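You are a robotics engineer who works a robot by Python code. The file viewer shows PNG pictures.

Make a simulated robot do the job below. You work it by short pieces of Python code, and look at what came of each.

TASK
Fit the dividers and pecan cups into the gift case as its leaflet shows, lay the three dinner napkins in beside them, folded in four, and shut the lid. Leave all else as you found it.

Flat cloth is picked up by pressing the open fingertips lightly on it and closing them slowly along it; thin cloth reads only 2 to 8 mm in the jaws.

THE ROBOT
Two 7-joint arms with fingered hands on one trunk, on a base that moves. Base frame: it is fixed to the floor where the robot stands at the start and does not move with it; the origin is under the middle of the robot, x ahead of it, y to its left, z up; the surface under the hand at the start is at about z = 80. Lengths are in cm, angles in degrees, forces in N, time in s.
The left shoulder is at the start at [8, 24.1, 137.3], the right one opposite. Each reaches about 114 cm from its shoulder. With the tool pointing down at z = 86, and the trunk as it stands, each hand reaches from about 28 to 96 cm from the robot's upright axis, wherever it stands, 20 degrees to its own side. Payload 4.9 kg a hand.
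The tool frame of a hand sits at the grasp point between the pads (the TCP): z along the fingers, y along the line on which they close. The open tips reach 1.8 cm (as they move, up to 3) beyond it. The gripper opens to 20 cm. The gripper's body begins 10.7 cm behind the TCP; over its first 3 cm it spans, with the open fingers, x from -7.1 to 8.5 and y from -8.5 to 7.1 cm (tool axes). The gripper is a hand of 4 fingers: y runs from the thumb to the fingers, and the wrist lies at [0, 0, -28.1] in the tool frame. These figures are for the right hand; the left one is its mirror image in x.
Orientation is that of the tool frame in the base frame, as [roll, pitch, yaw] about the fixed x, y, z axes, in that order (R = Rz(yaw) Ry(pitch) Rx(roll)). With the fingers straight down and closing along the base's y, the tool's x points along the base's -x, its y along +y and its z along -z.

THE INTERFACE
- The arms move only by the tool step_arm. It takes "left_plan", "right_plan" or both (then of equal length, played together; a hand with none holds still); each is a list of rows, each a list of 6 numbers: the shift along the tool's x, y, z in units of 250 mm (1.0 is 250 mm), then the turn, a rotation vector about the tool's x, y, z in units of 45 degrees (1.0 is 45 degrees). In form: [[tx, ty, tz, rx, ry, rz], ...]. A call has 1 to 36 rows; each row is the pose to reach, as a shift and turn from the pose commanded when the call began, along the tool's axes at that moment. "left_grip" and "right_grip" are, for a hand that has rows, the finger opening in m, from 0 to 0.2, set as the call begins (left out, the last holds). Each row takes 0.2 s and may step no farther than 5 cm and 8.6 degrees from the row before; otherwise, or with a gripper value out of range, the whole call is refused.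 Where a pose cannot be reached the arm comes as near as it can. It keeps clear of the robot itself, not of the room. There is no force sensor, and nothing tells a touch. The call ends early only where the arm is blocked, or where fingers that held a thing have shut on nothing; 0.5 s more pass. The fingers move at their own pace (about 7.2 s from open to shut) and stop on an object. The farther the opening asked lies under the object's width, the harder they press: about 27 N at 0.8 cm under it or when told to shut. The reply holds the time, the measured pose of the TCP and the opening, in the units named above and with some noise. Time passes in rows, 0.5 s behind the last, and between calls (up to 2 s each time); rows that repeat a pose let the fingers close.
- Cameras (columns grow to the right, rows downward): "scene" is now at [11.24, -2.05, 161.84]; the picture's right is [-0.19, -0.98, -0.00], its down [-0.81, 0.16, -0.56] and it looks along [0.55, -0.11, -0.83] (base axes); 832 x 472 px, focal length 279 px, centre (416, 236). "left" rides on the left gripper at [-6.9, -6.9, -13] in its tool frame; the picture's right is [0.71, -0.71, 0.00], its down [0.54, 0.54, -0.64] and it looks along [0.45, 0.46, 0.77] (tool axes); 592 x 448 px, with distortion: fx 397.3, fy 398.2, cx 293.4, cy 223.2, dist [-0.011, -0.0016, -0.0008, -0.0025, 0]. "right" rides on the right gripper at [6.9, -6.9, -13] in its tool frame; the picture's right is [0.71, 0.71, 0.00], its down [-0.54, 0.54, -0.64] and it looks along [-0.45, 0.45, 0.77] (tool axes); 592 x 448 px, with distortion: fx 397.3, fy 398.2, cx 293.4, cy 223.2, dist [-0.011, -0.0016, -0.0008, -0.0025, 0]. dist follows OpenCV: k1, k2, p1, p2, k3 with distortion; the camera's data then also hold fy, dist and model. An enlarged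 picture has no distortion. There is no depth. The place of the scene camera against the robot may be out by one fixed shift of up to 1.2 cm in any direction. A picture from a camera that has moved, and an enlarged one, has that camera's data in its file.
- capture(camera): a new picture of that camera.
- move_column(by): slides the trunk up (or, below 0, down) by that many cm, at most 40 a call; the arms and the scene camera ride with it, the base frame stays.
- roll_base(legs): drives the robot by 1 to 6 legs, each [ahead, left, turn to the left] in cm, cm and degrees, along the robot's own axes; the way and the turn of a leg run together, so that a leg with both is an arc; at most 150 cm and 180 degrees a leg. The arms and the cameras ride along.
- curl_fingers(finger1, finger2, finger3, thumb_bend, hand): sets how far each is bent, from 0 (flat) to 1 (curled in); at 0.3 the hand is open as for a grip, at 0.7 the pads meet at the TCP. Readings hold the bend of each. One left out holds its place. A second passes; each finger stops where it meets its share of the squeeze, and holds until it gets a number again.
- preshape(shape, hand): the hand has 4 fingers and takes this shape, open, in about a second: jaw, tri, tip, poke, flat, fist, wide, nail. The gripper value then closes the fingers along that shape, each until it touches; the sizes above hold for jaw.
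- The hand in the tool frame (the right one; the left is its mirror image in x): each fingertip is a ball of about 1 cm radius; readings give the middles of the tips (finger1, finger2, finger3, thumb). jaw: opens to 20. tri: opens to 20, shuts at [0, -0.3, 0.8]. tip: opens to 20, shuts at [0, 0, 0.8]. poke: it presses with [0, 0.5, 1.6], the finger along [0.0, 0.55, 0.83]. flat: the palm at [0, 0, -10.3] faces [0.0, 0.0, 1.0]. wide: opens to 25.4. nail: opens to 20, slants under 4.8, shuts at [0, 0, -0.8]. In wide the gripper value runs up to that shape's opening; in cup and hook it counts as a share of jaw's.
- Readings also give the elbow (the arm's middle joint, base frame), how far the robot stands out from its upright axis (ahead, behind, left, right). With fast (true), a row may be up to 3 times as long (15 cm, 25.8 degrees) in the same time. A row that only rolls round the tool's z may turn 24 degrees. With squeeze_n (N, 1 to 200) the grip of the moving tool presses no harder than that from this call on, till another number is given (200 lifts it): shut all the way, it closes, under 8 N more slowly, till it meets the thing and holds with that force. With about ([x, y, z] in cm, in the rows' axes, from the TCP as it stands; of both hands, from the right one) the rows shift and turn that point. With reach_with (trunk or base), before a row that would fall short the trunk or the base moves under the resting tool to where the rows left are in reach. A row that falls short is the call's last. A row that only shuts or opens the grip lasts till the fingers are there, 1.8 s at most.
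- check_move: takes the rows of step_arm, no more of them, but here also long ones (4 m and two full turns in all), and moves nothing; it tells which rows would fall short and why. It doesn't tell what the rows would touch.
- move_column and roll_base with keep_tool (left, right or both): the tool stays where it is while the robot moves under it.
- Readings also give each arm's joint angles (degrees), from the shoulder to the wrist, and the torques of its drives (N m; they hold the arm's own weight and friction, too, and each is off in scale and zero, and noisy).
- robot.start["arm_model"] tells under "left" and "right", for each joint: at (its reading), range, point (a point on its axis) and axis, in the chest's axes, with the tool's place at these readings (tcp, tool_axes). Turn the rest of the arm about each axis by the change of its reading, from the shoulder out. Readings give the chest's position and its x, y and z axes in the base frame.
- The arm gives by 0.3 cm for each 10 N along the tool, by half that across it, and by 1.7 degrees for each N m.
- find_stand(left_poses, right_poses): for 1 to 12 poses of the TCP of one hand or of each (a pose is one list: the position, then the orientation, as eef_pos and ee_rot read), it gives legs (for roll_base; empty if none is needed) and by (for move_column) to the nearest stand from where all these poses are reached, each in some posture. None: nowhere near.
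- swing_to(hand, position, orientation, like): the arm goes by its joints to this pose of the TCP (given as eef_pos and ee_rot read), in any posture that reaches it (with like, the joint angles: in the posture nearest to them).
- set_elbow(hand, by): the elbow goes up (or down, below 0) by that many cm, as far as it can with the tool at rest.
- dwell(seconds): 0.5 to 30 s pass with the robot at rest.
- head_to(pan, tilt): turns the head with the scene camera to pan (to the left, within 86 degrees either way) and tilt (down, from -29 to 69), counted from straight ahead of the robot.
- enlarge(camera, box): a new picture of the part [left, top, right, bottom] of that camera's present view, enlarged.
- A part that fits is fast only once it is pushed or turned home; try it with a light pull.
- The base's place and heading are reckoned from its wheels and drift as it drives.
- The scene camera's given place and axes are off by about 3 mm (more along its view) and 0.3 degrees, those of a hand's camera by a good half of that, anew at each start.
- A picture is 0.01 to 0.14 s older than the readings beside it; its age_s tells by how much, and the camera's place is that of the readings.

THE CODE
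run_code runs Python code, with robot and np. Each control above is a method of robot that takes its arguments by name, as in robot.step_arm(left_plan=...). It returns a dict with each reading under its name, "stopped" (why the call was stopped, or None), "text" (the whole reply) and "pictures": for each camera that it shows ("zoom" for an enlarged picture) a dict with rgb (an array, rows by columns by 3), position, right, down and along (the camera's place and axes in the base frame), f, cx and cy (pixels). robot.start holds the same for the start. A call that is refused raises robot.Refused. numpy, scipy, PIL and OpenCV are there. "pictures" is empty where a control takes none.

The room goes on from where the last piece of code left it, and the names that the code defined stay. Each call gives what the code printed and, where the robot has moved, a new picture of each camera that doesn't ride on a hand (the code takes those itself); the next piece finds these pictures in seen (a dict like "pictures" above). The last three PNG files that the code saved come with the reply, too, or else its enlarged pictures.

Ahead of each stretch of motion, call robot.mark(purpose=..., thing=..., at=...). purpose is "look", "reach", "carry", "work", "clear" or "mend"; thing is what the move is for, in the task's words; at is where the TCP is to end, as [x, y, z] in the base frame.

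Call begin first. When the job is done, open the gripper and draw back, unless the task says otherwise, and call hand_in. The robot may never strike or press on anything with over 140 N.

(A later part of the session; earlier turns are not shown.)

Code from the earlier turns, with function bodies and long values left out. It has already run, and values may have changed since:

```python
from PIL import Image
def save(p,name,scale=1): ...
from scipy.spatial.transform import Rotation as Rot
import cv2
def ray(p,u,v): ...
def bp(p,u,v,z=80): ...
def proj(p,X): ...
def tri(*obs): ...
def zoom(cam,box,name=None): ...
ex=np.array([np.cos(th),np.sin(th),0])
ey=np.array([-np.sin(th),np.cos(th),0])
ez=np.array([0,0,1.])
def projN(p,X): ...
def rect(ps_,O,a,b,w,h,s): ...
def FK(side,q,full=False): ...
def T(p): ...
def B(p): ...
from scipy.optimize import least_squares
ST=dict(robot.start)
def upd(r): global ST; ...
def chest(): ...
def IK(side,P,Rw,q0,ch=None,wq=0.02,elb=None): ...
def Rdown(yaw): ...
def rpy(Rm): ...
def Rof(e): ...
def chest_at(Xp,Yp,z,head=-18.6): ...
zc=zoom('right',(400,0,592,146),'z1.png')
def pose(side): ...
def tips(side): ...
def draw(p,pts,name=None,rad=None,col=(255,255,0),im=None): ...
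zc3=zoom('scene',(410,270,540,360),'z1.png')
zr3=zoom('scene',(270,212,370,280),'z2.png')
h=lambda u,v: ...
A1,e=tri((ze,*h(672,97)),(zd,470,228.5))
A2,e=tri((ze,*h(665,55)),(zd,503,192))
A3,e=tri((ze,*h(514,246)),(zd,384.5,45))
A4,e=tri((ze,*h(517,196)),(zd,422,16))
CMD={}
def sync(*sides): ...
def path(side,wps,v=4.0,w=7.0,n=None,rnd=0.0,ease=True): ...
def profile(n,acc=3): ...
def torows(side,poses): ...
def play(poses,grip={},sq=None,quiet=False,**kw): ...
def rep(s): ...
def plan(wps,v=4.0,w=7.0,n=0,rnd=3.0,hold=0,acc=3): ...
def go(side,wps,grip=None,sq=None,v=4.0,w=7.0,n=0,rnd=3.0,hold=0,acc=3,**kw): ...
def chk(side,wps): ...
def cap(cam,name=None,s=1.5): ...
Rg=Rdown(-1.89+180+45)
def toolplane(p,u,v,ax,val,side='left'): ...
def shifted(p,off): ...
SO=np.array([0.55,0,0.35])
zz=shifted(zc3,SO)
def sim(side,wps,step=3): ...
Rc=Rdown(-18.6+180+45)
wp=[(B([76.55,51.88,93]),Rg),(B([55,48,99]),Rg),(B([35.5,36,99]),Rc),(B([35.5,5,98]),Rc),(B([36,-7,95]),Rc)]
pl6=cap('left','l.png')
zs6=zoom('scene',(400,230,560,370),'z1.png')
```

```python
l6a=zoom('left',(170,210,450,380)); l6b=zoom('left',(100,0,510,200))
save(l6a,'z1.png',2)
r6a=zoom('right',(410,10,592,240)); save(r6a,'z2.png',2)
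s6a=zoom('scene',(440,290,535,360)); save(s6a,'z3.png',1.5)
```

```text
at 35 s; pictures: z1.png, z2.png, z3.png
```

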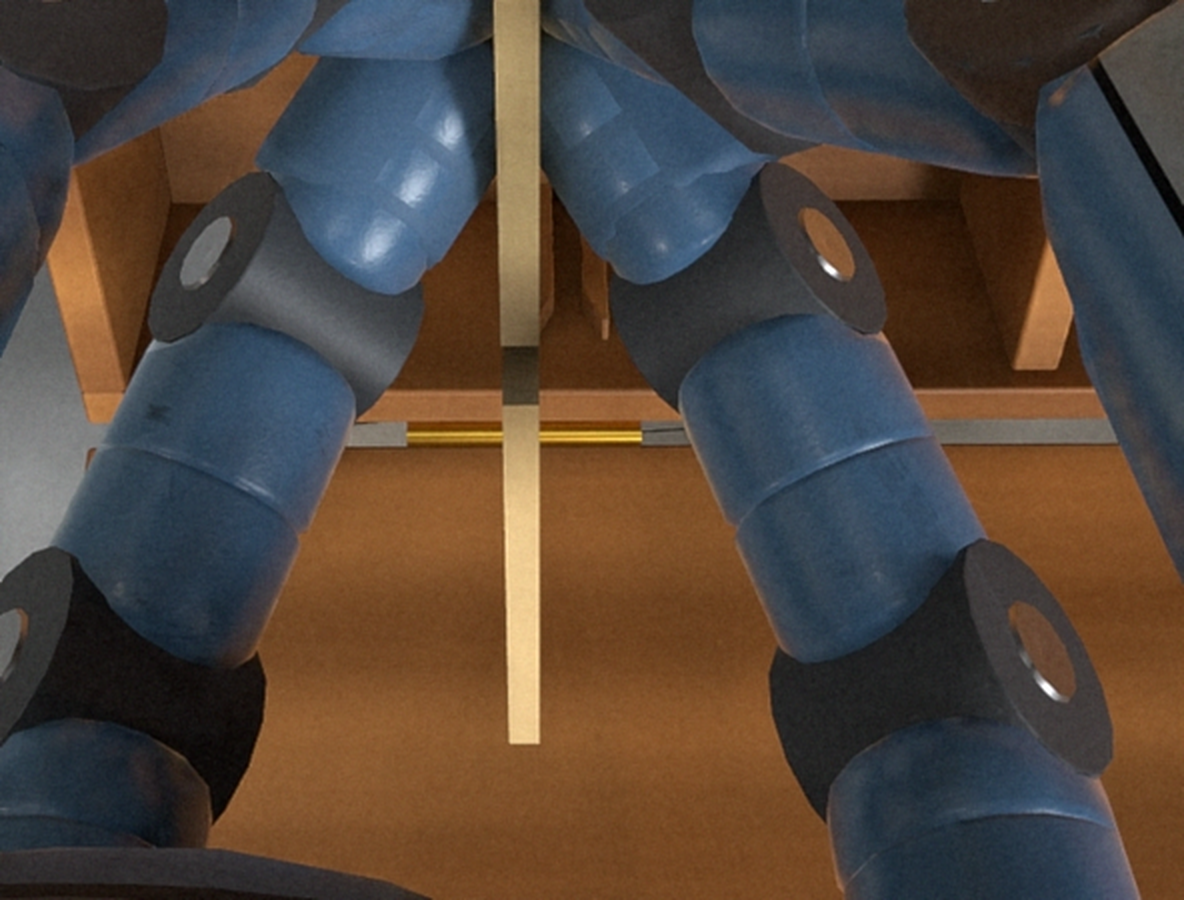

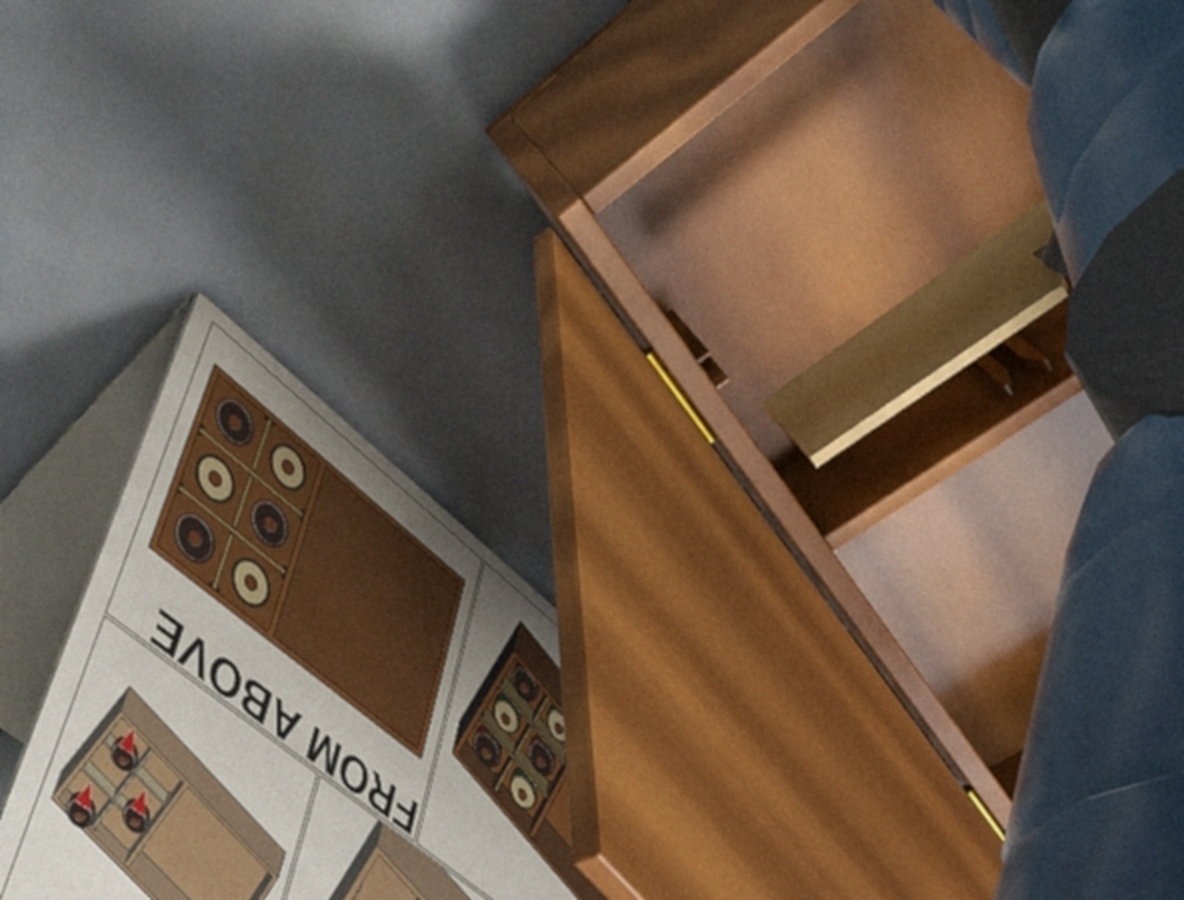

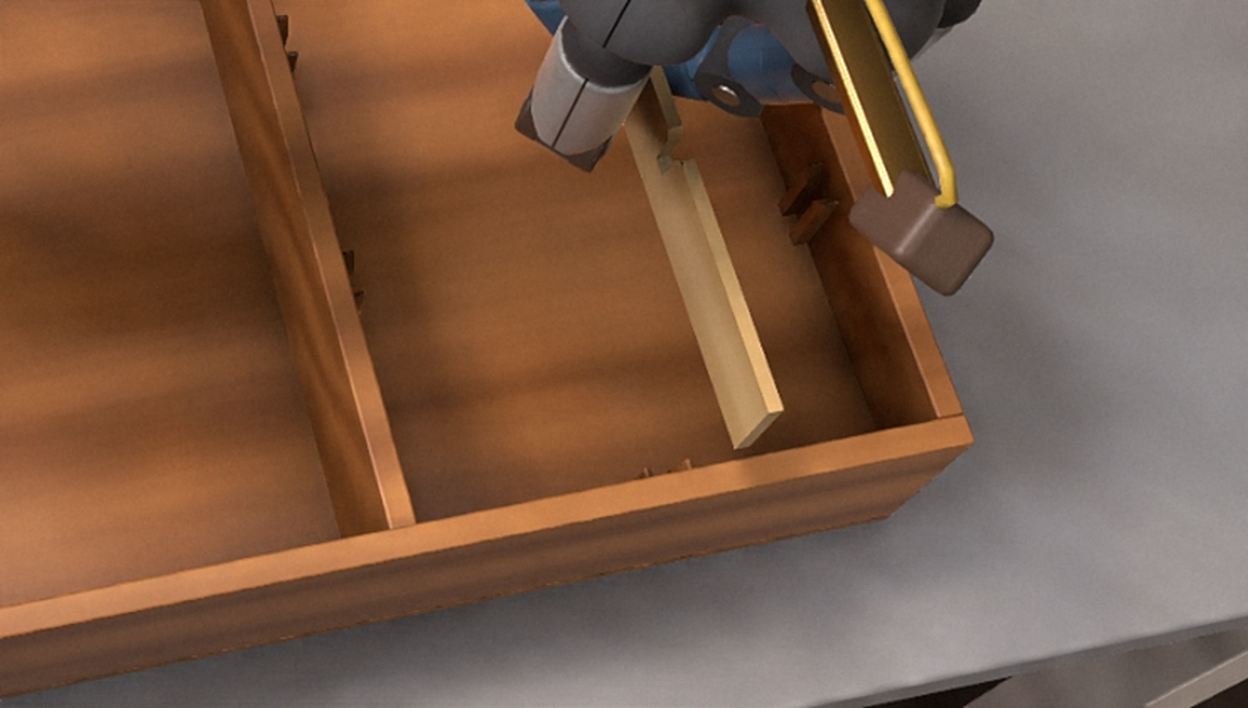

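```python
def corr(p,c,cam):
    # c: shift(3), rotvec deg(3); scene: shift in table axes; hand: in camera axes. rot in camera axes
    q=dict(p); C=np.array([p['right'],p['down'],p['along']]).T
    U,S_,Vt=np.linalg.svd(C); C=U@Vt
    q['position']=p['position']+(B(c[:3]) if cam=='scene' else C@c[:3])
    C2=C@Rot.from_rotvec(np.radians(c[3:])).as_matrix()
    q['right'],q['down'],q['along']=C2.T
    return q
names=dict(cx=36.6,cy=-7,yaw=0,W=15.3,L=22.6,tw=0.8,zf=80.8,zr=88,zp=87.5,tp=0.7,zg=84.5,gs=0.7,gd=0.6,zt=80,dx=36,dy=-7,dz=95,dyaw=0,dpit=0,drol=0,dL=22.2,dH=3.3,hy1=-3,hy2=1,hx=12.5,hz=88)
keys=list(names)
def model(v):
    g=dict(zip(keys,v)); a=np.radians(g['yaw']); R2=Rot.from_euler('z',a).as_matrix()
    def c(x,y,z): return B(R2@np.array([x,y,0])+np.array([g['cx'],g['cy'],z]))
    L,W,tw=g['L']/2,g['W']/2,g['tw']; M={}
    M['iBR']=c(L,-W,g['zr']); M['oBR']=c(L+tw,-W-tw,g['zr']); M['bBR']=c(L+tw,-W-tw,g['zt']); M['fBR']=c(L,-W,g['zf']); M['fBL']=c(L,W,g['zf'])
    M['iFR']=c(-L,-W,g['zr']); M['oFR']=c(-L-tw,-W-tw,g['zr']); M['bFR']=c(-L-tw,-W-tw,g['zt'])
    M['pBR']=c(L,W,g['zp']); M['pBL']=c(L,W+g['tp'],g['zp'])
    M['gBl']=c(L-g['gd'],g['gs'],g['zg']); M['gBr']=c(L-g['gd'],-g['gs'],g['zg']); M['gFl']=c(-L+g['gd'],g['gs'],g['zg']); M['gFr']=c(-L+g['gd'],-g['gs'],g['zg'])
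    for nm,sy in (('gP',1),('gR',-1)):
        for i,x in enumerate([L/3+g['gs'],L/3-g['gs'],-L/3+g['gs'],-L/3-g['gs']]): M[nm+str(i)]=c(x,sy*(W-g['gd']),g['zg'])
    M['h1']=c(g['hx'],g['hy1'],g['hz']); M['h2']=c(g['hx'],g['hy2'],g['hz'])
    Rd=Rot.from_euler('xyz',[g['drol'],g['dpit'],g['dyaw']],degrees=True).as_matrix()
    def d(x,y,z): return B(Rd@np.array([x,y,z])+np.array([g['dx'],g['dy'],g['dz']]))
    M['dFt']=d(g['dL']/2,0,0); M['dFb']=d(g['dL']/2,-0.2,-g['dH']); M['dNt']=d(-g['dL']/2,0,0); M['dNb']=d(-g['dL']/2,0.2,-g['dH'])
    M['_c']=c; M['_d']=d
    return M,g
def sc(s,D): return {k:((u+0.5)/s-0.5,(v+0.5)/s-0.5) for k,(u,v) in D.items()}
OBS=[(l6a,'left',sc(2,dict(iBR=(124,392),oBR=(90,421),fBR=(172,204),fBL=(960,200),pBR=(1013,369),pBL=(1058,368),gBl=(605,339),dFt=(525,744),h1=(408,436),h2=(641,436)))),
(r6a,'right',sc(2,dict(oBR=(558,218),iBR=(596,212),bBR=(487,131),dFt=(812,461),dFb=(765,403),gP0=(1010,393),gP1=(1048,370),gBl=(727,383),gBr=(705,356),h1=(650,353),h2=(712,441)))),
(s6a,'scene',sc(1.5,dict(iFR=(939,418),oFR=(973,442),bFR=(888,517),dNt=(777,410),dNb=(735,448),gFl=(646,468),gFr=(687,460),gP0=(287,16),gP1=(297,53),gP2=(353,251),gP3=(363,292)))),
(zs6,'scene',dict(dFt=(405,94),pBR=(307,141),pBL=(299,142))),
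(zc3,'scene',dict(iBR=(477,37),fBR=(464,67),pBR=(261,77),pBL=(251,78.5),iFR=(599,369),oFR=(613,378),bFR=(576,412),gBl=(359,63),gBr=(378,61),h1=(408,34),h2=(350,44))),
(pl6,'left',sc(1.5,dict(gR2=(240,110),gR3=(234,72),gP2=(682,107),gP3=(692,70))))]
cams=['scene','left','right']
sig=np.array([.7,.7,.7,.2,.2,.2]+[.1,.1,.1,.1,.1,.1]*2)
def res(x,show=False):
    M,g=model(x[:len(keys)]); cc=x[len(keys):]; out=[]
    for p,cam,D in OBS:
        i=cams.index(cam); q=corr(p,cc[6*i:6*i+6],cam)
        for k,uv in D.items():
            e=(proj(q,M[k])-uv)*((M[k]-q['position'])@q['along'])/q['f']
            out+=list(e/0.06)
            if show and np.linalg.norm(e)>0.12: print(cam,k,e)
    for X,(u,v) in [(A1,(375,379)),(A2,(396,406)),(A3,(428,303.5)),(A4,(446,330))]:
        q=corr(zr3,cc[:6],'scene'); out+=list((proj(q,X)-(u,v))*((X-q['position'])@q['along'])/q['f']/0.25)
    out+=list(cc/sig); out+=[(g['dL']-22.2)/0.1,(g['dH']-3.3)/0.1,(g['zt']-80)/0.2]
    return np.array(out)
s=least_squares(res,np.concatenate([list(names.values()),np.zeros(18)]),loss='soft_l1')
M,g=model(s.x[:len(keys)]); print({k:round(float(v),2) for k,v in g.items()}); CC=s.x[len(keys):].reshape(3,6); print(CC); res(s.x,True)
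print({k:T(v) for k,v in M.items() if k[0]=='d'})
```

```text
{'cx': 36.19, 'cy': -6.11, 'yaw': 0.04, 'W': 15.0, 'L': 22.24, 'tw': 0.71, 'zf': 84.08, 'zr': 88.84, 'zp': 88.38, 'tp': 0.77, 'zg': 87.95, 'gs': 0.6, 'gd': 0.33, 'zt': 80.27, 'dx': 35.65, 'dy': -6.8, 'dz': 95.94, 'dyaw': -0.58, 'dpit': 1.5, 'drol': 0.82, 'dL': 22.14, 'dH': 3.34, 'hy1': -2.79, 'hy2': 1.22, 'hx': 12.01, 'hz': 89.1}
[[ 0.5   0.17 -0.45  0.08 -0.    0.33]
 [-0.01 -0.14  0.08  0.02 -0.05  0.1 ]
 [-0.04  0.14 -0.05 -0.04  0.07 -0.04]]
right iBR [-0.11  0.13]
right gP1 [ 0.09 -0.12]
right gBr [0.07 0.13]
scene gFl [0.16 0.08]
scene gFr [0.16 0.07]
scene fBR [-0.06 -0.11]
scene gBl [0.18 0.23]
scene gBr [0.05 0.16]
left gR2 [ 0.19 -0.01]
left gR3 [ 0.12 -0.03]
{'dFt': array([46.72, -6.91, 95.65]), 'dFb': array([46.63, -7.06, 92.31]), 'dNt': array([24.59, -6.69, 96.23]), 'dNb': array([24.51, -6.44, 92.89])}
at 35 s; pictures: none, as the robot has not moved
```

```python
RT=np.array([ex,ey,ez]).T
def move_obj(side,c0,e0,c1,e1,base=None):
    """object frame in table axes: centre, euler xyz deg. returns new commanded tool pose"""
    R0=RT@Rof(e0); R1=RT@Rof(e1); dR=R1@R0.T
    P,Rm=base or CMD[side]
    return B(c1)+dR@(P-B(c0)), dR@Rm
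Pn,Rn=move_obj('left',[g['dx'],g['dy'],g['dz']],[g['drol'],g['dpit'],g['dyaw']],[g['cx'],g['cy'],92.8],[0,0,g['yaw']])
go('left',[(Pn,Rn)],v=1.5,hold=1)
l7a=zoom('left',(230,270,370,376)); r7a=zoom('right',(430,40,560,140)); s7a=zoom('scene',(450,305,520,355))
W=np.hstack([l7a['rgb'],r7a['rgb']]); Image.fromarray(W).resize((1776,675),Image.LANCZOS).save('z1.png'); save(s7a,'z2.png',1.5)
```

```text
left T [36.45 -6.25 91.71] err [-0.11  0.07 -0.17] rot [ 0.2   0.01 -0.34] w 0.69 elb [ 40.82  35.47 120.4 ] q [-8.2, 55.8, -90.5, 95.6, 54.1, -92.3, 57.7] t 36.6
at 37 s; pictures: scene, z1.png, z2.png
```

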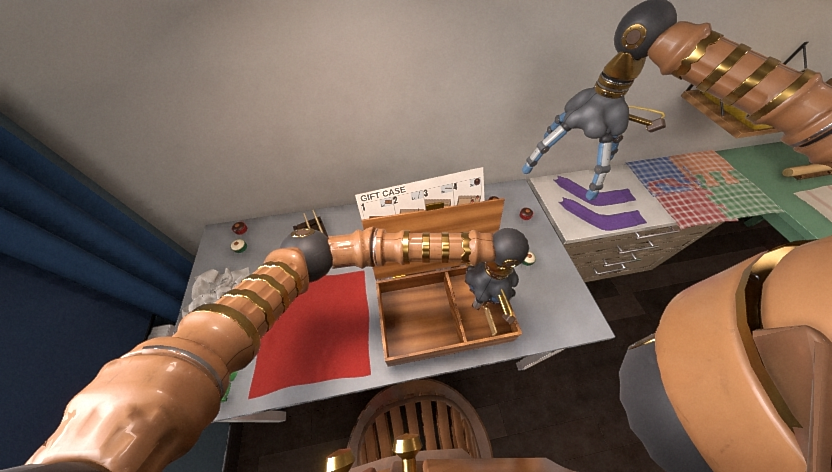

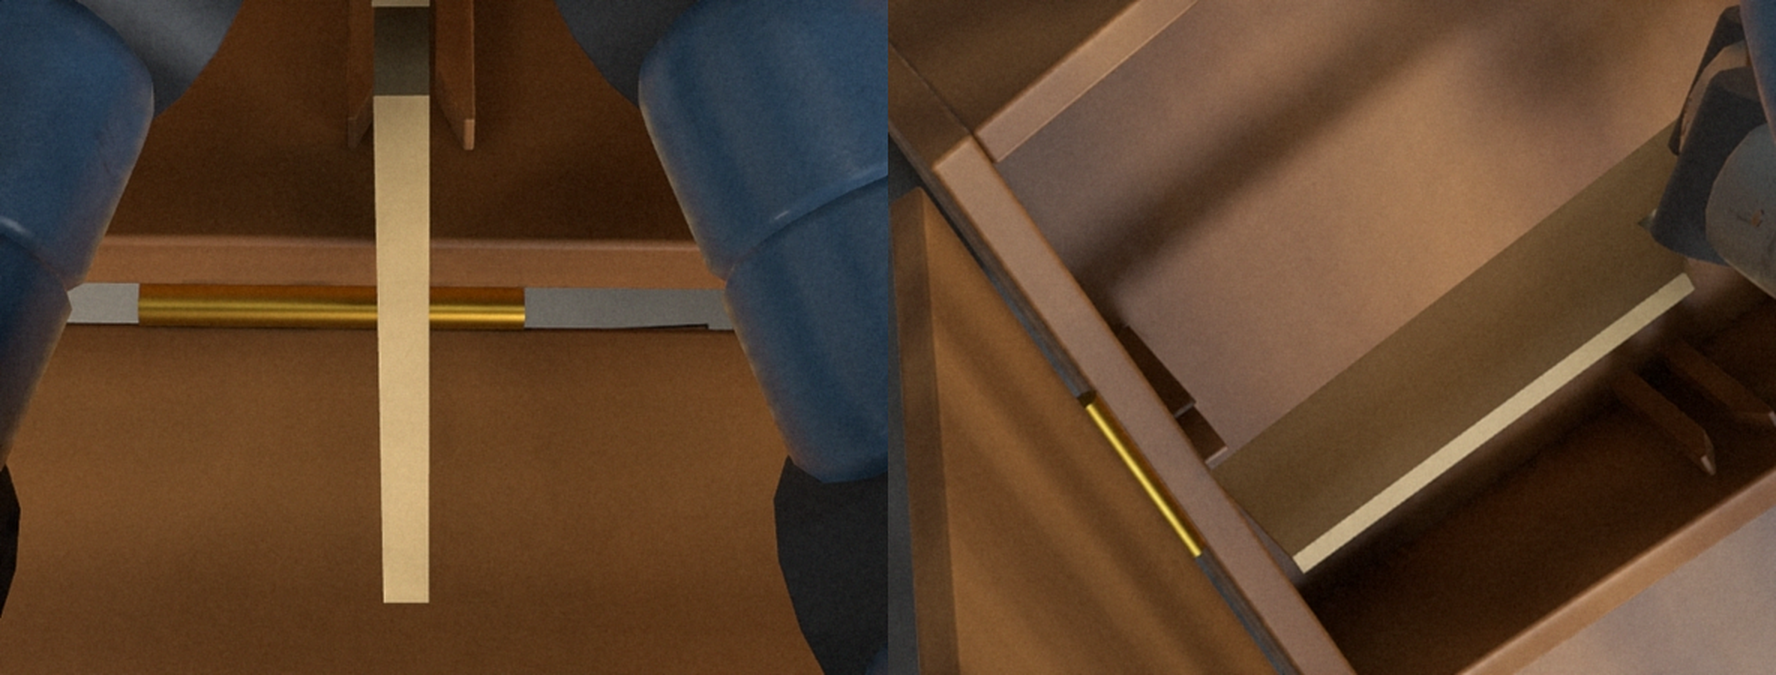

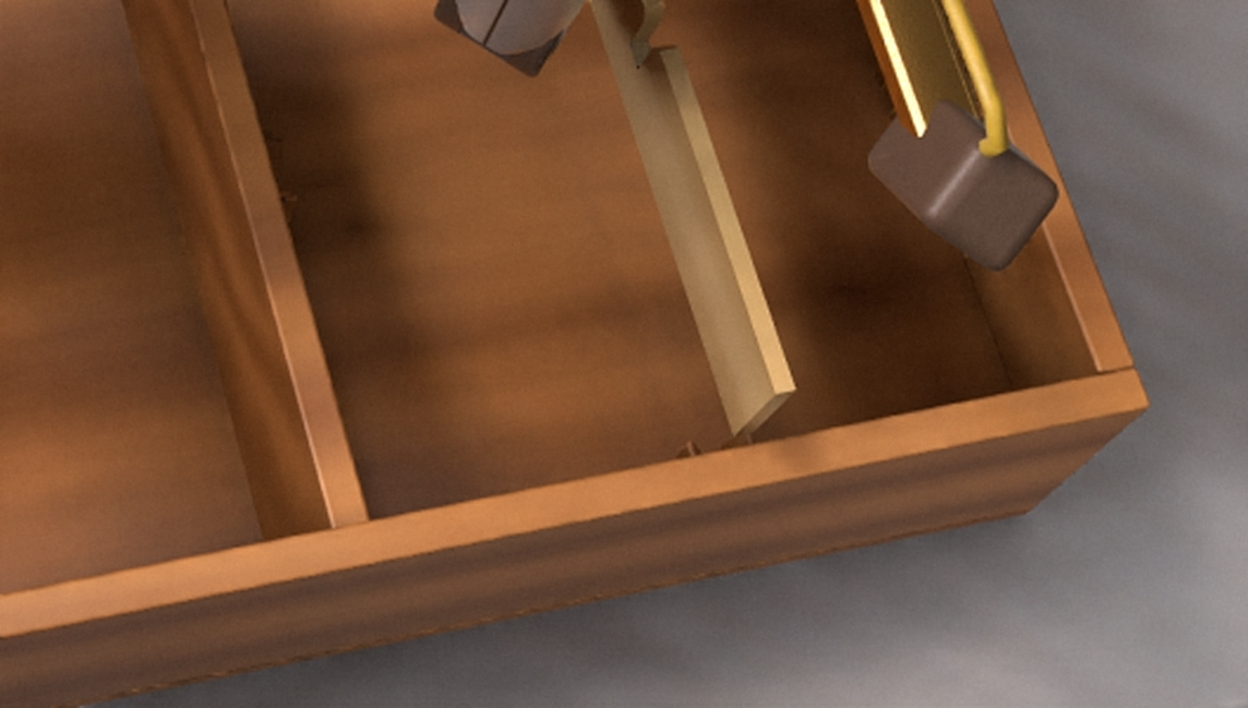

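```python
OBS=[(l6a,'left',sc(2,dict(iBR=(124,392),oBR=(90,421),fBR=(172,204),fBL=(960,200),pBR=(1013,369),pBL=(1058,368),gBl=(605,320),h1=(408,436),h2=(641,436)))),
(r6a,'right',sc(2,dict(oBR=(558,218),bBR=(487,131),gBl=(727,383),gBr=(705,356),h1=(650,353),h2=(712,441)))),
(s6a,'scene',sc(1.5,dict(iFR=(939,418),oFR=(973,442),bFR=(888,517),gFl=(646,468),gFr=(687,460),gP0=(287,16),gP1=(297,53),gP2=(353,251),gP3=(363,292)))),
(zs6,'scene',dict(pBR=(307,141),pBL=(299,142))),
(zc3,'scene',dict(iBR=(477,37),fBR=(464,67),pBR=(261,77),pBL=(251,78.5),iFR=(599,369),oFR=(613,378),bFR=(576,412),h1=(408,34),h2=(350,44))),
(l7a,'left',sc(1.5,dict(dFt=(406,602),gBl=(469,120),gBr=(351,118),h1=(139,303),h2=(525,307)))),
(r7a,'right',sc(1.5,{k:(u-888,v) for k,(u,v) in dict(dFt=(1299,565),dFb=(1210,467),oBR=(936,168),gBl=(1226,454),gBr=(1194,404),gP0=(1707,458),h1=(1089,405),h2=(1199,553)).items()})),
(s7a,'scene',sc(1.5,dict(dNt=(785,391),dNb=(734,434),gFl=(689,442),gFr=(748,434),iFR=(1100,372),oFR=(1148,404),bFR=(1028,512))))]
x0=s.x.copy()
s=least_squares(res,x0,loss='soft_l1')
M,g=model(s.x[:len(keys)]); print({k:round(float(v),2) for k,v in g.items()}); CC=s.x[len(keys):].reshape(3,6); print(CC); res(s.x,True)
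print({k:T(v) for k,v in M.items() if k[0]=='d'})
def cor(p,cam): return corr(p,CC[cams.index(cam)],cam)
def lines(p,segs,s=1.5,col=(0,255,255)):
    im=np.array(Image.fromarray(p['rgb']).resize((int(p['rgb'].shape[1]*s),int(p['rgb'].shape[0]*s)),Image.LANCZOS))
    for a,b in segs:
        ua=(proj(p,a)+0.5)*s-0.5; ub=(proj(p,b)+0.5)*s-0.5
        if max(abs(ua).max(),abs(ub).max())<20000: cv2.line(im,tuple(int(x*8) for x in ua),tuple(int(x*8) for x in ub),col,1,cv2.LINE_AA,3)
    return im
c=M['_c']; L_,W_=g['L']/2,g['W']/2
segs=[(c(-L_,-W_,g['zr']),c(-L_,W_,g['zr'])),(c(L_,-W_,g['zr']),c(L_,W_,g['zr'])),(c(-L_,-W_,g['zr']),c(L_,-W_,g['zr'])),(c(-L_,W_,g['zp']),c(L_,W_,g['zp']))]
Image.fromarray(np.hstack([lines(cor(l7a,'left'),segs),lines(cor(r7a,'right'),segs)])).save('z1.png'); Image.fromarray(lines(cor(s7a,'scene'),segs)).save('z2.png')
```

```text
{'cx': 36.3, 'cy': -6.1, 'yaw': -0.01, 'W': 15.06, 'L': 22.24, 'tw': 0.72, 'zf': 84.0, 'zr': 88.82, 'zp': 88.31, 'tp': 0.77, 'zg': 87.6, 'gs': 0.61, 'gd': 0.46, 'zt': 80.24, 'dx': 36.3, 'dy': -6.15, 'dz': 92.57, 'dyaw': -0.04, 'dpit': -1.21, 'drol': -2.22, 'dL': 22.06, 'dH': 3.44, 'hy1': -2.81, 'hy2': 1.2, 'hx': 12.04, 'hz': 88.99}
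[[ 0.41  0.22 -0.53  0.19 -0.03  0.23]
 [-0.05 -0.1  -0.    0.05 -0.02  0.02]
 [-0.07  0.07  0.02 -0.06 -0.05  0.02]]
right gBr [ 0.13 -0.03]
{'dFt': array([47.33, -6.15, 92.8 ]), 'dFb': array([47.4 , -6.49, 89.37]), 'dNt': array([25.28, -6.14, 92.34]), 'dNb': array([25.35, -6.07, 88.89])}
at 37 s; pictures: z1.png, z2.png
```

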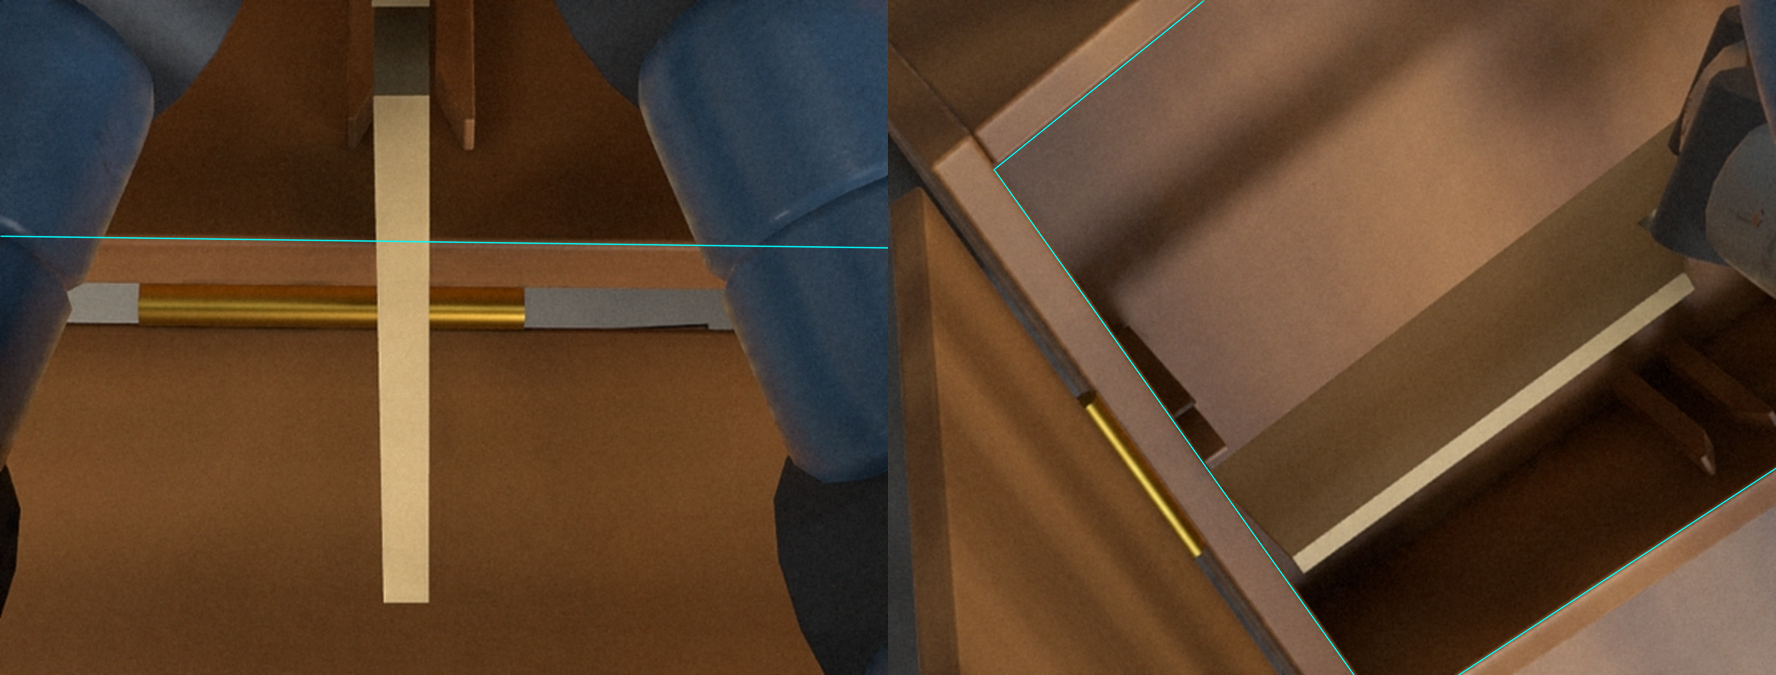

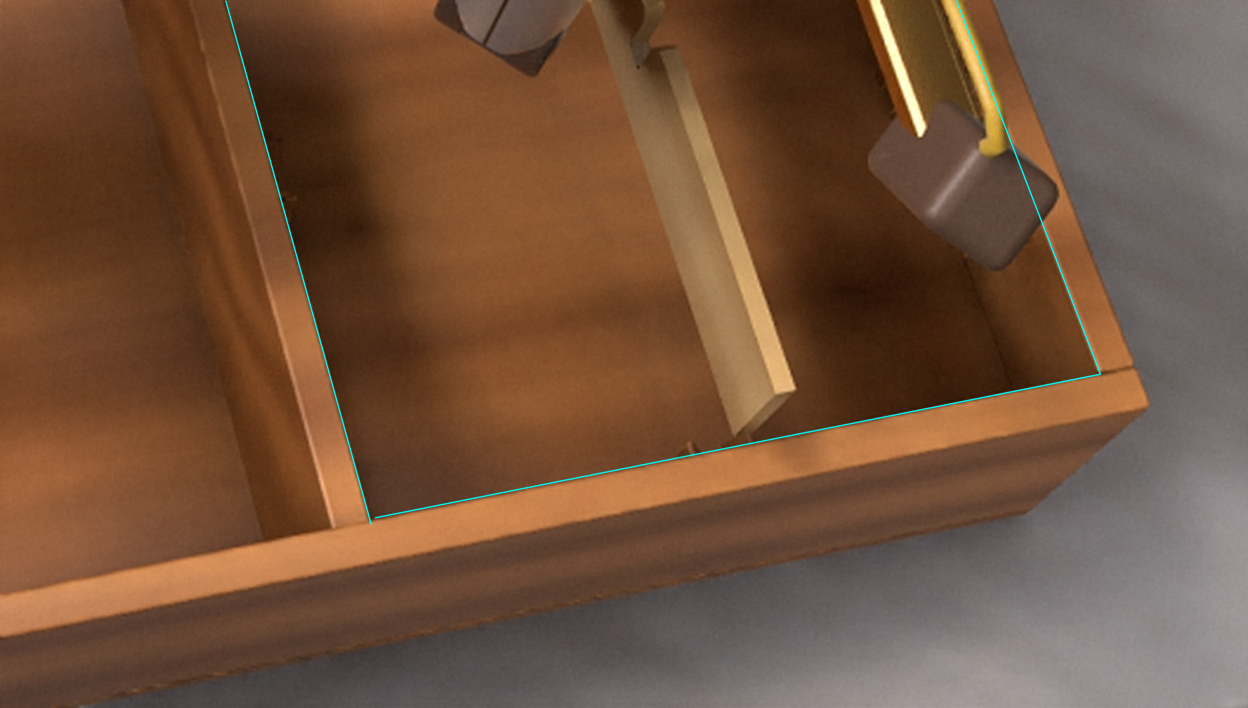

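```python
P0,R0=CMD['left']
Pa,Ra=move_obj('left',[36.3,-6.2,90.0],[-1.0,-0.6,0],[36.25,-6.1,89.8],[0,0,0])
go('left',[(Pa,Ra),(Pa+[0,0,-1.8],Ra)],v=0.6,rnd=0,acc=1)
def three(lb=(230,270,370,376),rb=(430,40,560,140),sb=(450,305,520,355)):
    a=zoom('left',lb); b=zoom('right',rb); c_=zoom('scene',sb)
    Image.fromarray(np.hstack([a['rgb'],b['rgb']])).resize((1776,675),Image.LANCZOS).save('z1.png'); save(c_,'z2.png',1.5)
    return a,b,c_
l8,r8,s8=three(); print(ST['left_fingertips'])
```

```text
left T [36.4 -6.2 89.8] err [-0.13  0.05 -0.07] rot [ 0.05 -0.29 -0.33] w 0.63 elb [ 40.5   35.15 120.  ] q [-8.9, 55.4, -91.6, 93.3, 54.1, -90.9, 57.0] t 38.1
[[-1.11, 0.18, 0.78], [-0.09, 1.31, 0.78], [1.12, 0.04, 0.65], [0.06, -1.11, 0.72]]
at 38 s; pictures: scene, z1.png, z2.png
```

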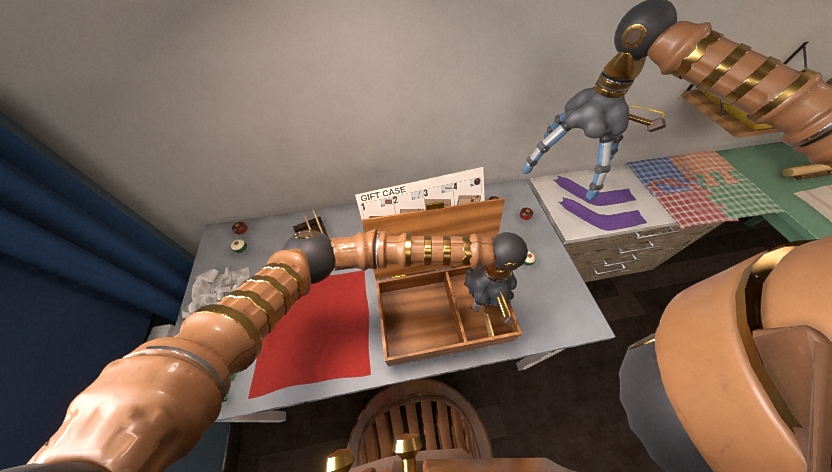

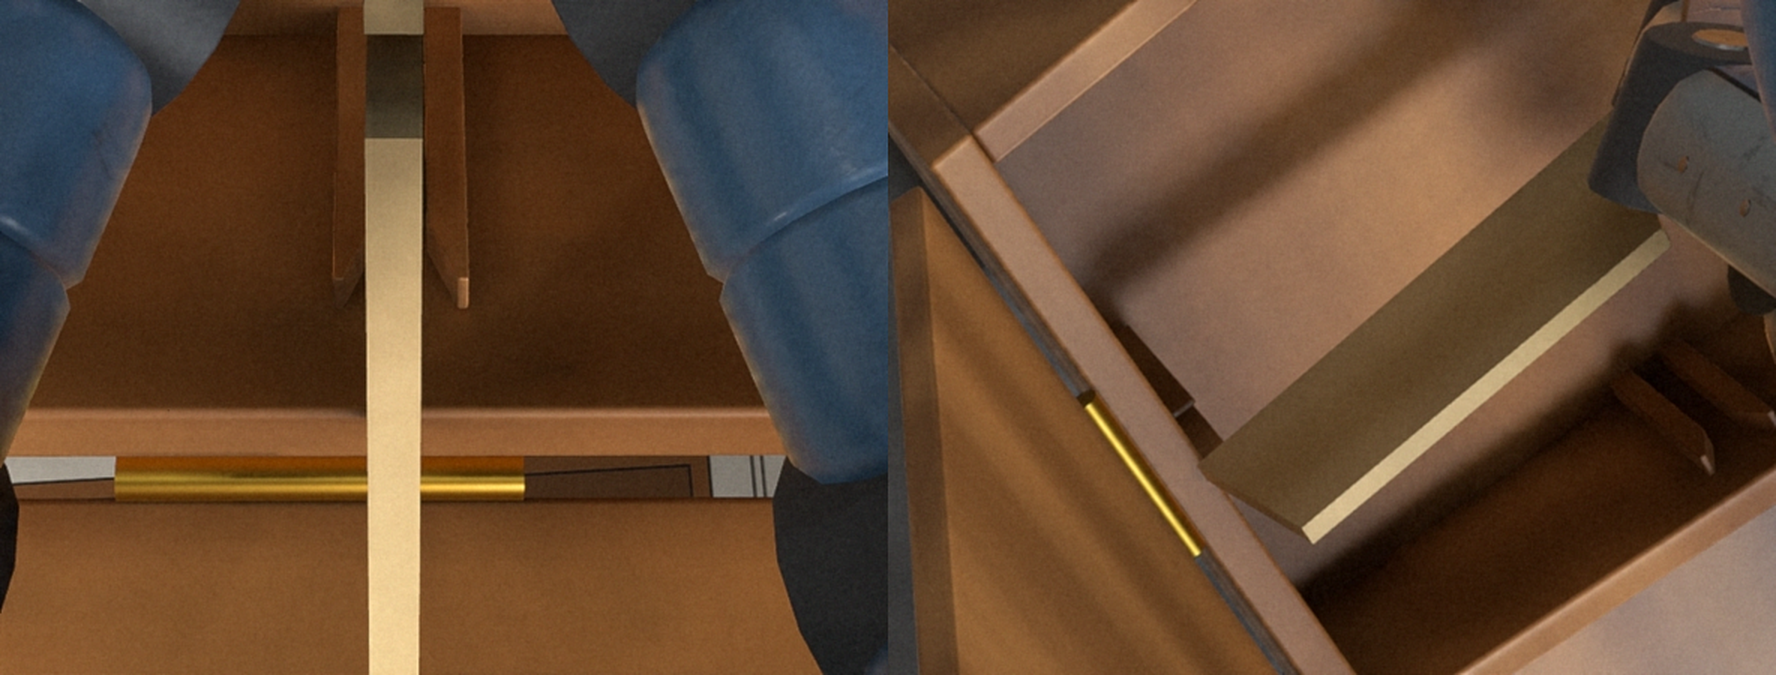

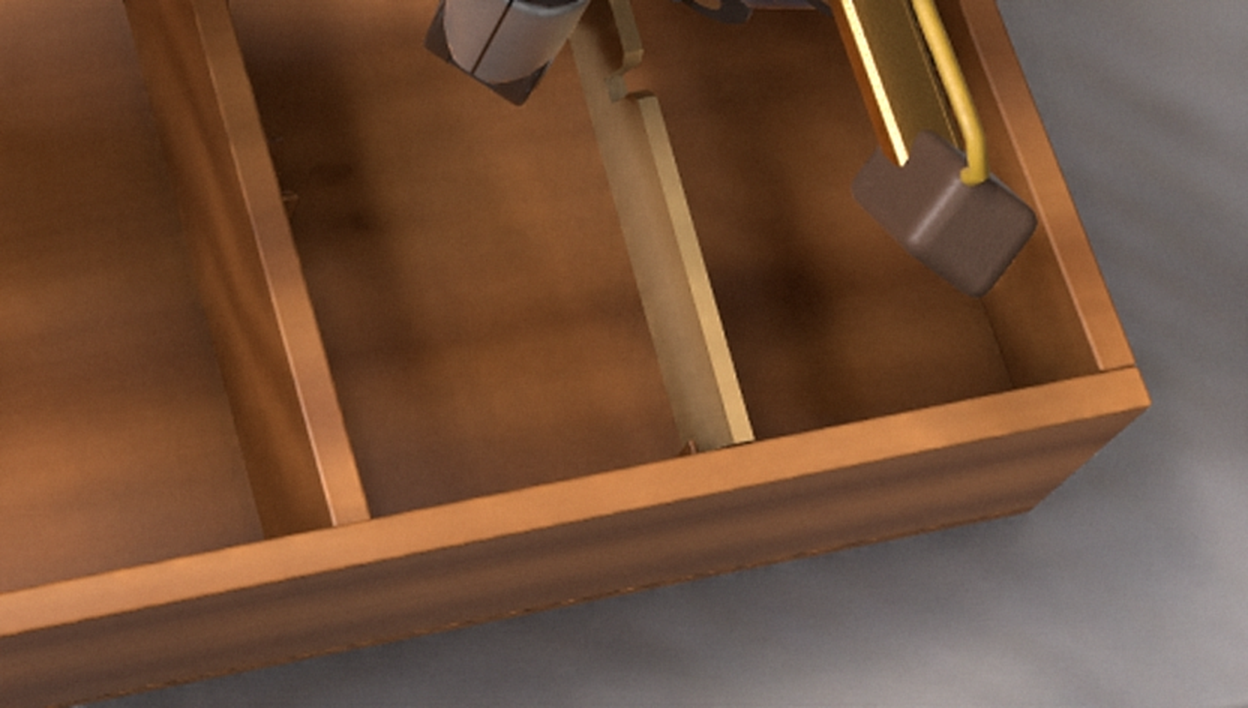

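```python
l8b=zoom('left',(200,250,400,400)); save(l8b,'z1.png',1.5)
def onplane(p,u,v,n,d0):
    o,d=ray(p,u,v); return o+d*(d0-o@n)/(d@n)
f15=lambda u,v:((u+.5)/1.5-.5,(v+.5)/1.5-.5)
a=onplane(cor(r8,'right'),*f15(1307-888,535),ey,-6.15); b=onplane(cor(r8,'right'),*f15(1199-888,467),ey,-6.35)
c1=onplane(cor(s8,'scene'),*f15(742,441),ey,-6.1); c2=onplane(cor(s8,'scene'),*f15(646,96),ey,-6.1)
print(T(a),T(b),T(c1),T(c2),np.linalg.norm(a-c1),np.degrees(np.arctan2((a-c1)[2],(a-c1)@ex)))
a7=onplane(cor(r7a,'right'),*f15(1299-888,565),ey,-6.15); b7=onplane(cor(r7a,'right'),*f15(1210-888,467),ey,-6.35); c7=onplane(cor(s7a,'scene'),*f15(785,391),ey,-6.1); print(T(a7),T(b7),T(c7))
```

```text
[46.92 -6.15 92.24] [47.51 -6.35 88.86] [25.22 -6.1  88.85] [31.89 -6.1  90.08] 21.961562463072497 8.859919795903062
[47.3  -6.15 92.81] [47.38 -6.35 89.05] [25.21 -6.1  92.62]
at 38 s; pictures: z1.png
```

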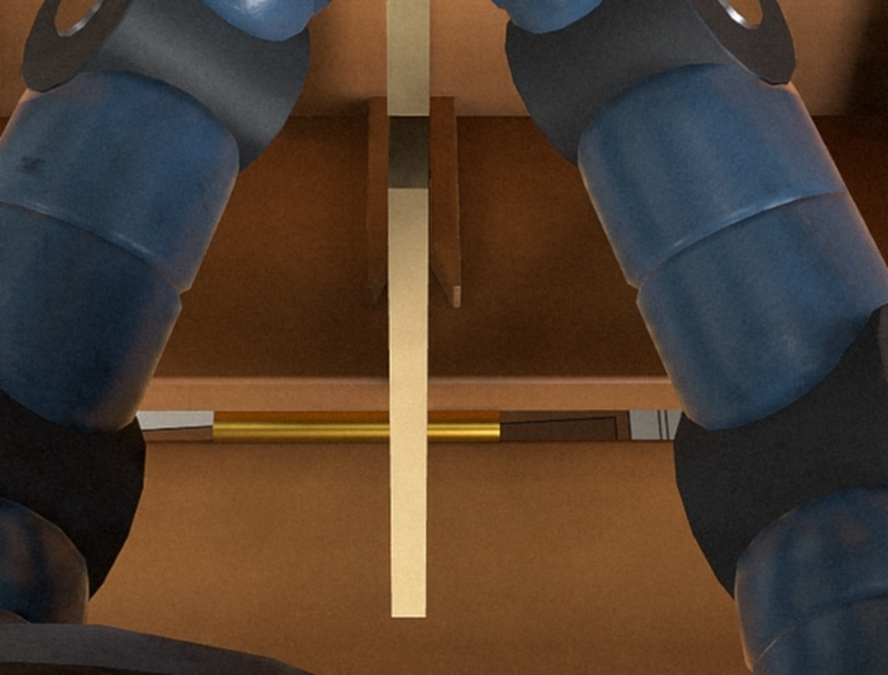

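```python
robot.mark(purpose='mend',thing='long divider',at=list(B([36.3,-6.1,89.5])))
piv=[47.5,-6.15,88.86]
w1=move_obj('left',piv,[0,-8.9,0],[47.5,-6.15,88.95],[0,-1.9,0])
w2=move_obj('left',piv,[0,-8.9,0],[47.22,-6.15,88.95],[0,-1.9,0])
w3=move_obj('left',piv,[0,-8.9,0],[47.25,-6.15,87.6],[0,0,0])
go('left',[w1,w2,w3],v=0.5,w=2.5,rnd=0,acc=1)
l8,r8,s8=three(); print(ST['left_fingertips'])
a=onplane(cor(s8,'scene'),*f15(742,441),ey,-6.1)
```

```text
left T [36.43 -6.21 90.21] err [-0.13  0.04 -0.08] rot [ 0.08 -0.71 -0.25] w 0.75 elb [ 40.31  35.41 119.6 ] q [-8.5, 54.4, -87.6, 89.2, 61.5, -90.9, 51.2] t 40.0
[[-1.09, 0.19, 0.73], [-0.09, 1.31, 0.78], [1.1, 0.03, 0.65], [0.02, -1.05, 0.71]]
at 40 s; pictures: scene, z1.png, z2.png
```

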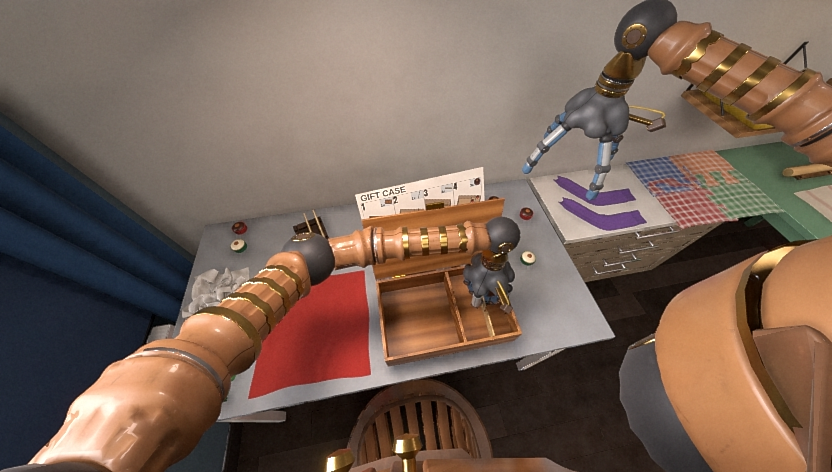

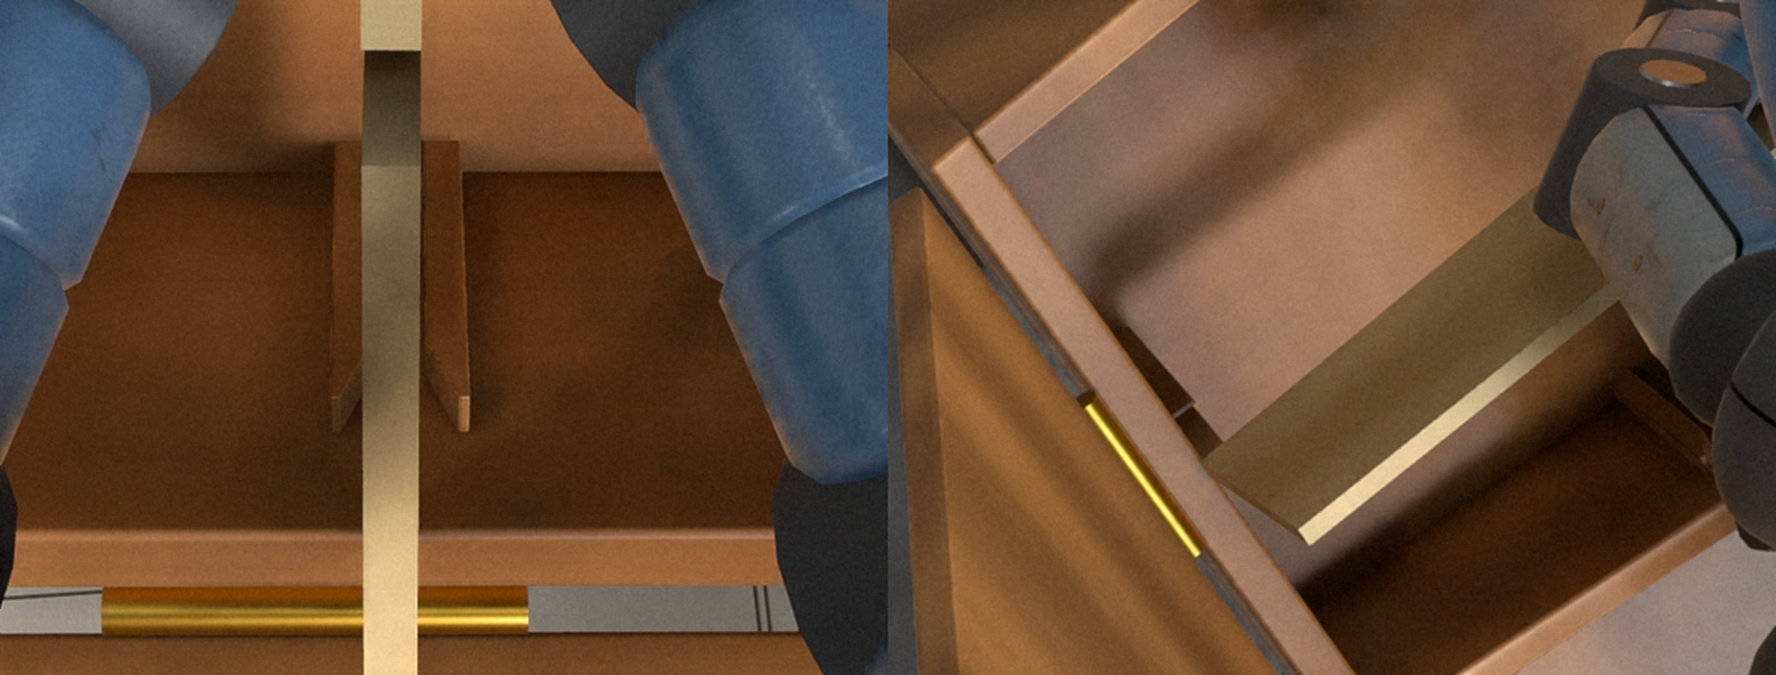

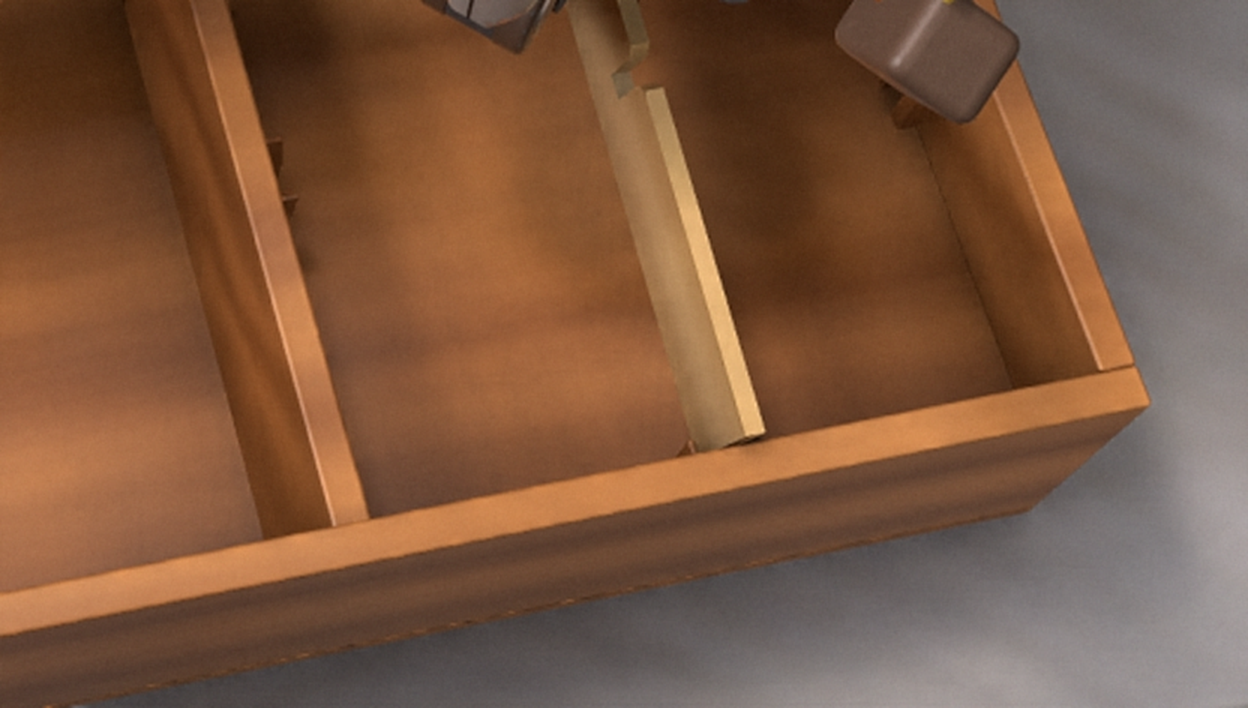

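```python
a=onplane(cor(r8,'right'),*f15(1304-888,536),ey,-6.15); b=onplane(cor(r8,'right'),*f15(1202-888,464),ey,-6.35)
c1=onplane(cor(s8,'scene'),*f15(754,434),ey,-6.1)
tl=np.degrees(np.arctan2((a-c1)[2],(a-c1)@ex)); print(T(a),T(b),T(c1),tl)
piv=[47.47,-6.15,88.86]
w1=move_obj('left',piv,[0,-tl,0],[47.47,-6.15,89.05],[0,-1.8,0])
w2=move_obj('left',piv,[0,-tl,0],[47.12,-6.15,89.0],[0,-1.8,0])
go('left',[w1,w2],v=0.5,w=2.5,rnd=0,acc=1)
l8,r8,s8=three(lb=(230,290,370,396)); print(ST['left_fingertips'])
```

```text
[46.94 -6.15 92.19] [47.43 -6.35 88.81] [25.1  -6.1  89.81] 6.220403195867148
left T [36.42 -6.23 91.09] err [ 0.06  0.03 -0.18] rot [ 0.04 -0.13 -0.27] w 0.72 elb [ 40.5   35.47 119.9 ] q [-8.4, 54.7, -85.7, 87.1, 66.5, -91.3, 48.5] t 41.3
[[-1.07, 0.31, 0.72], [-0.09, 1.31, 0.78], [1.11, 0.14, 0.73], [-0.01, -1.07, 0.63]]
at 41 s; pictures: scene, z1.png, z2.png
```

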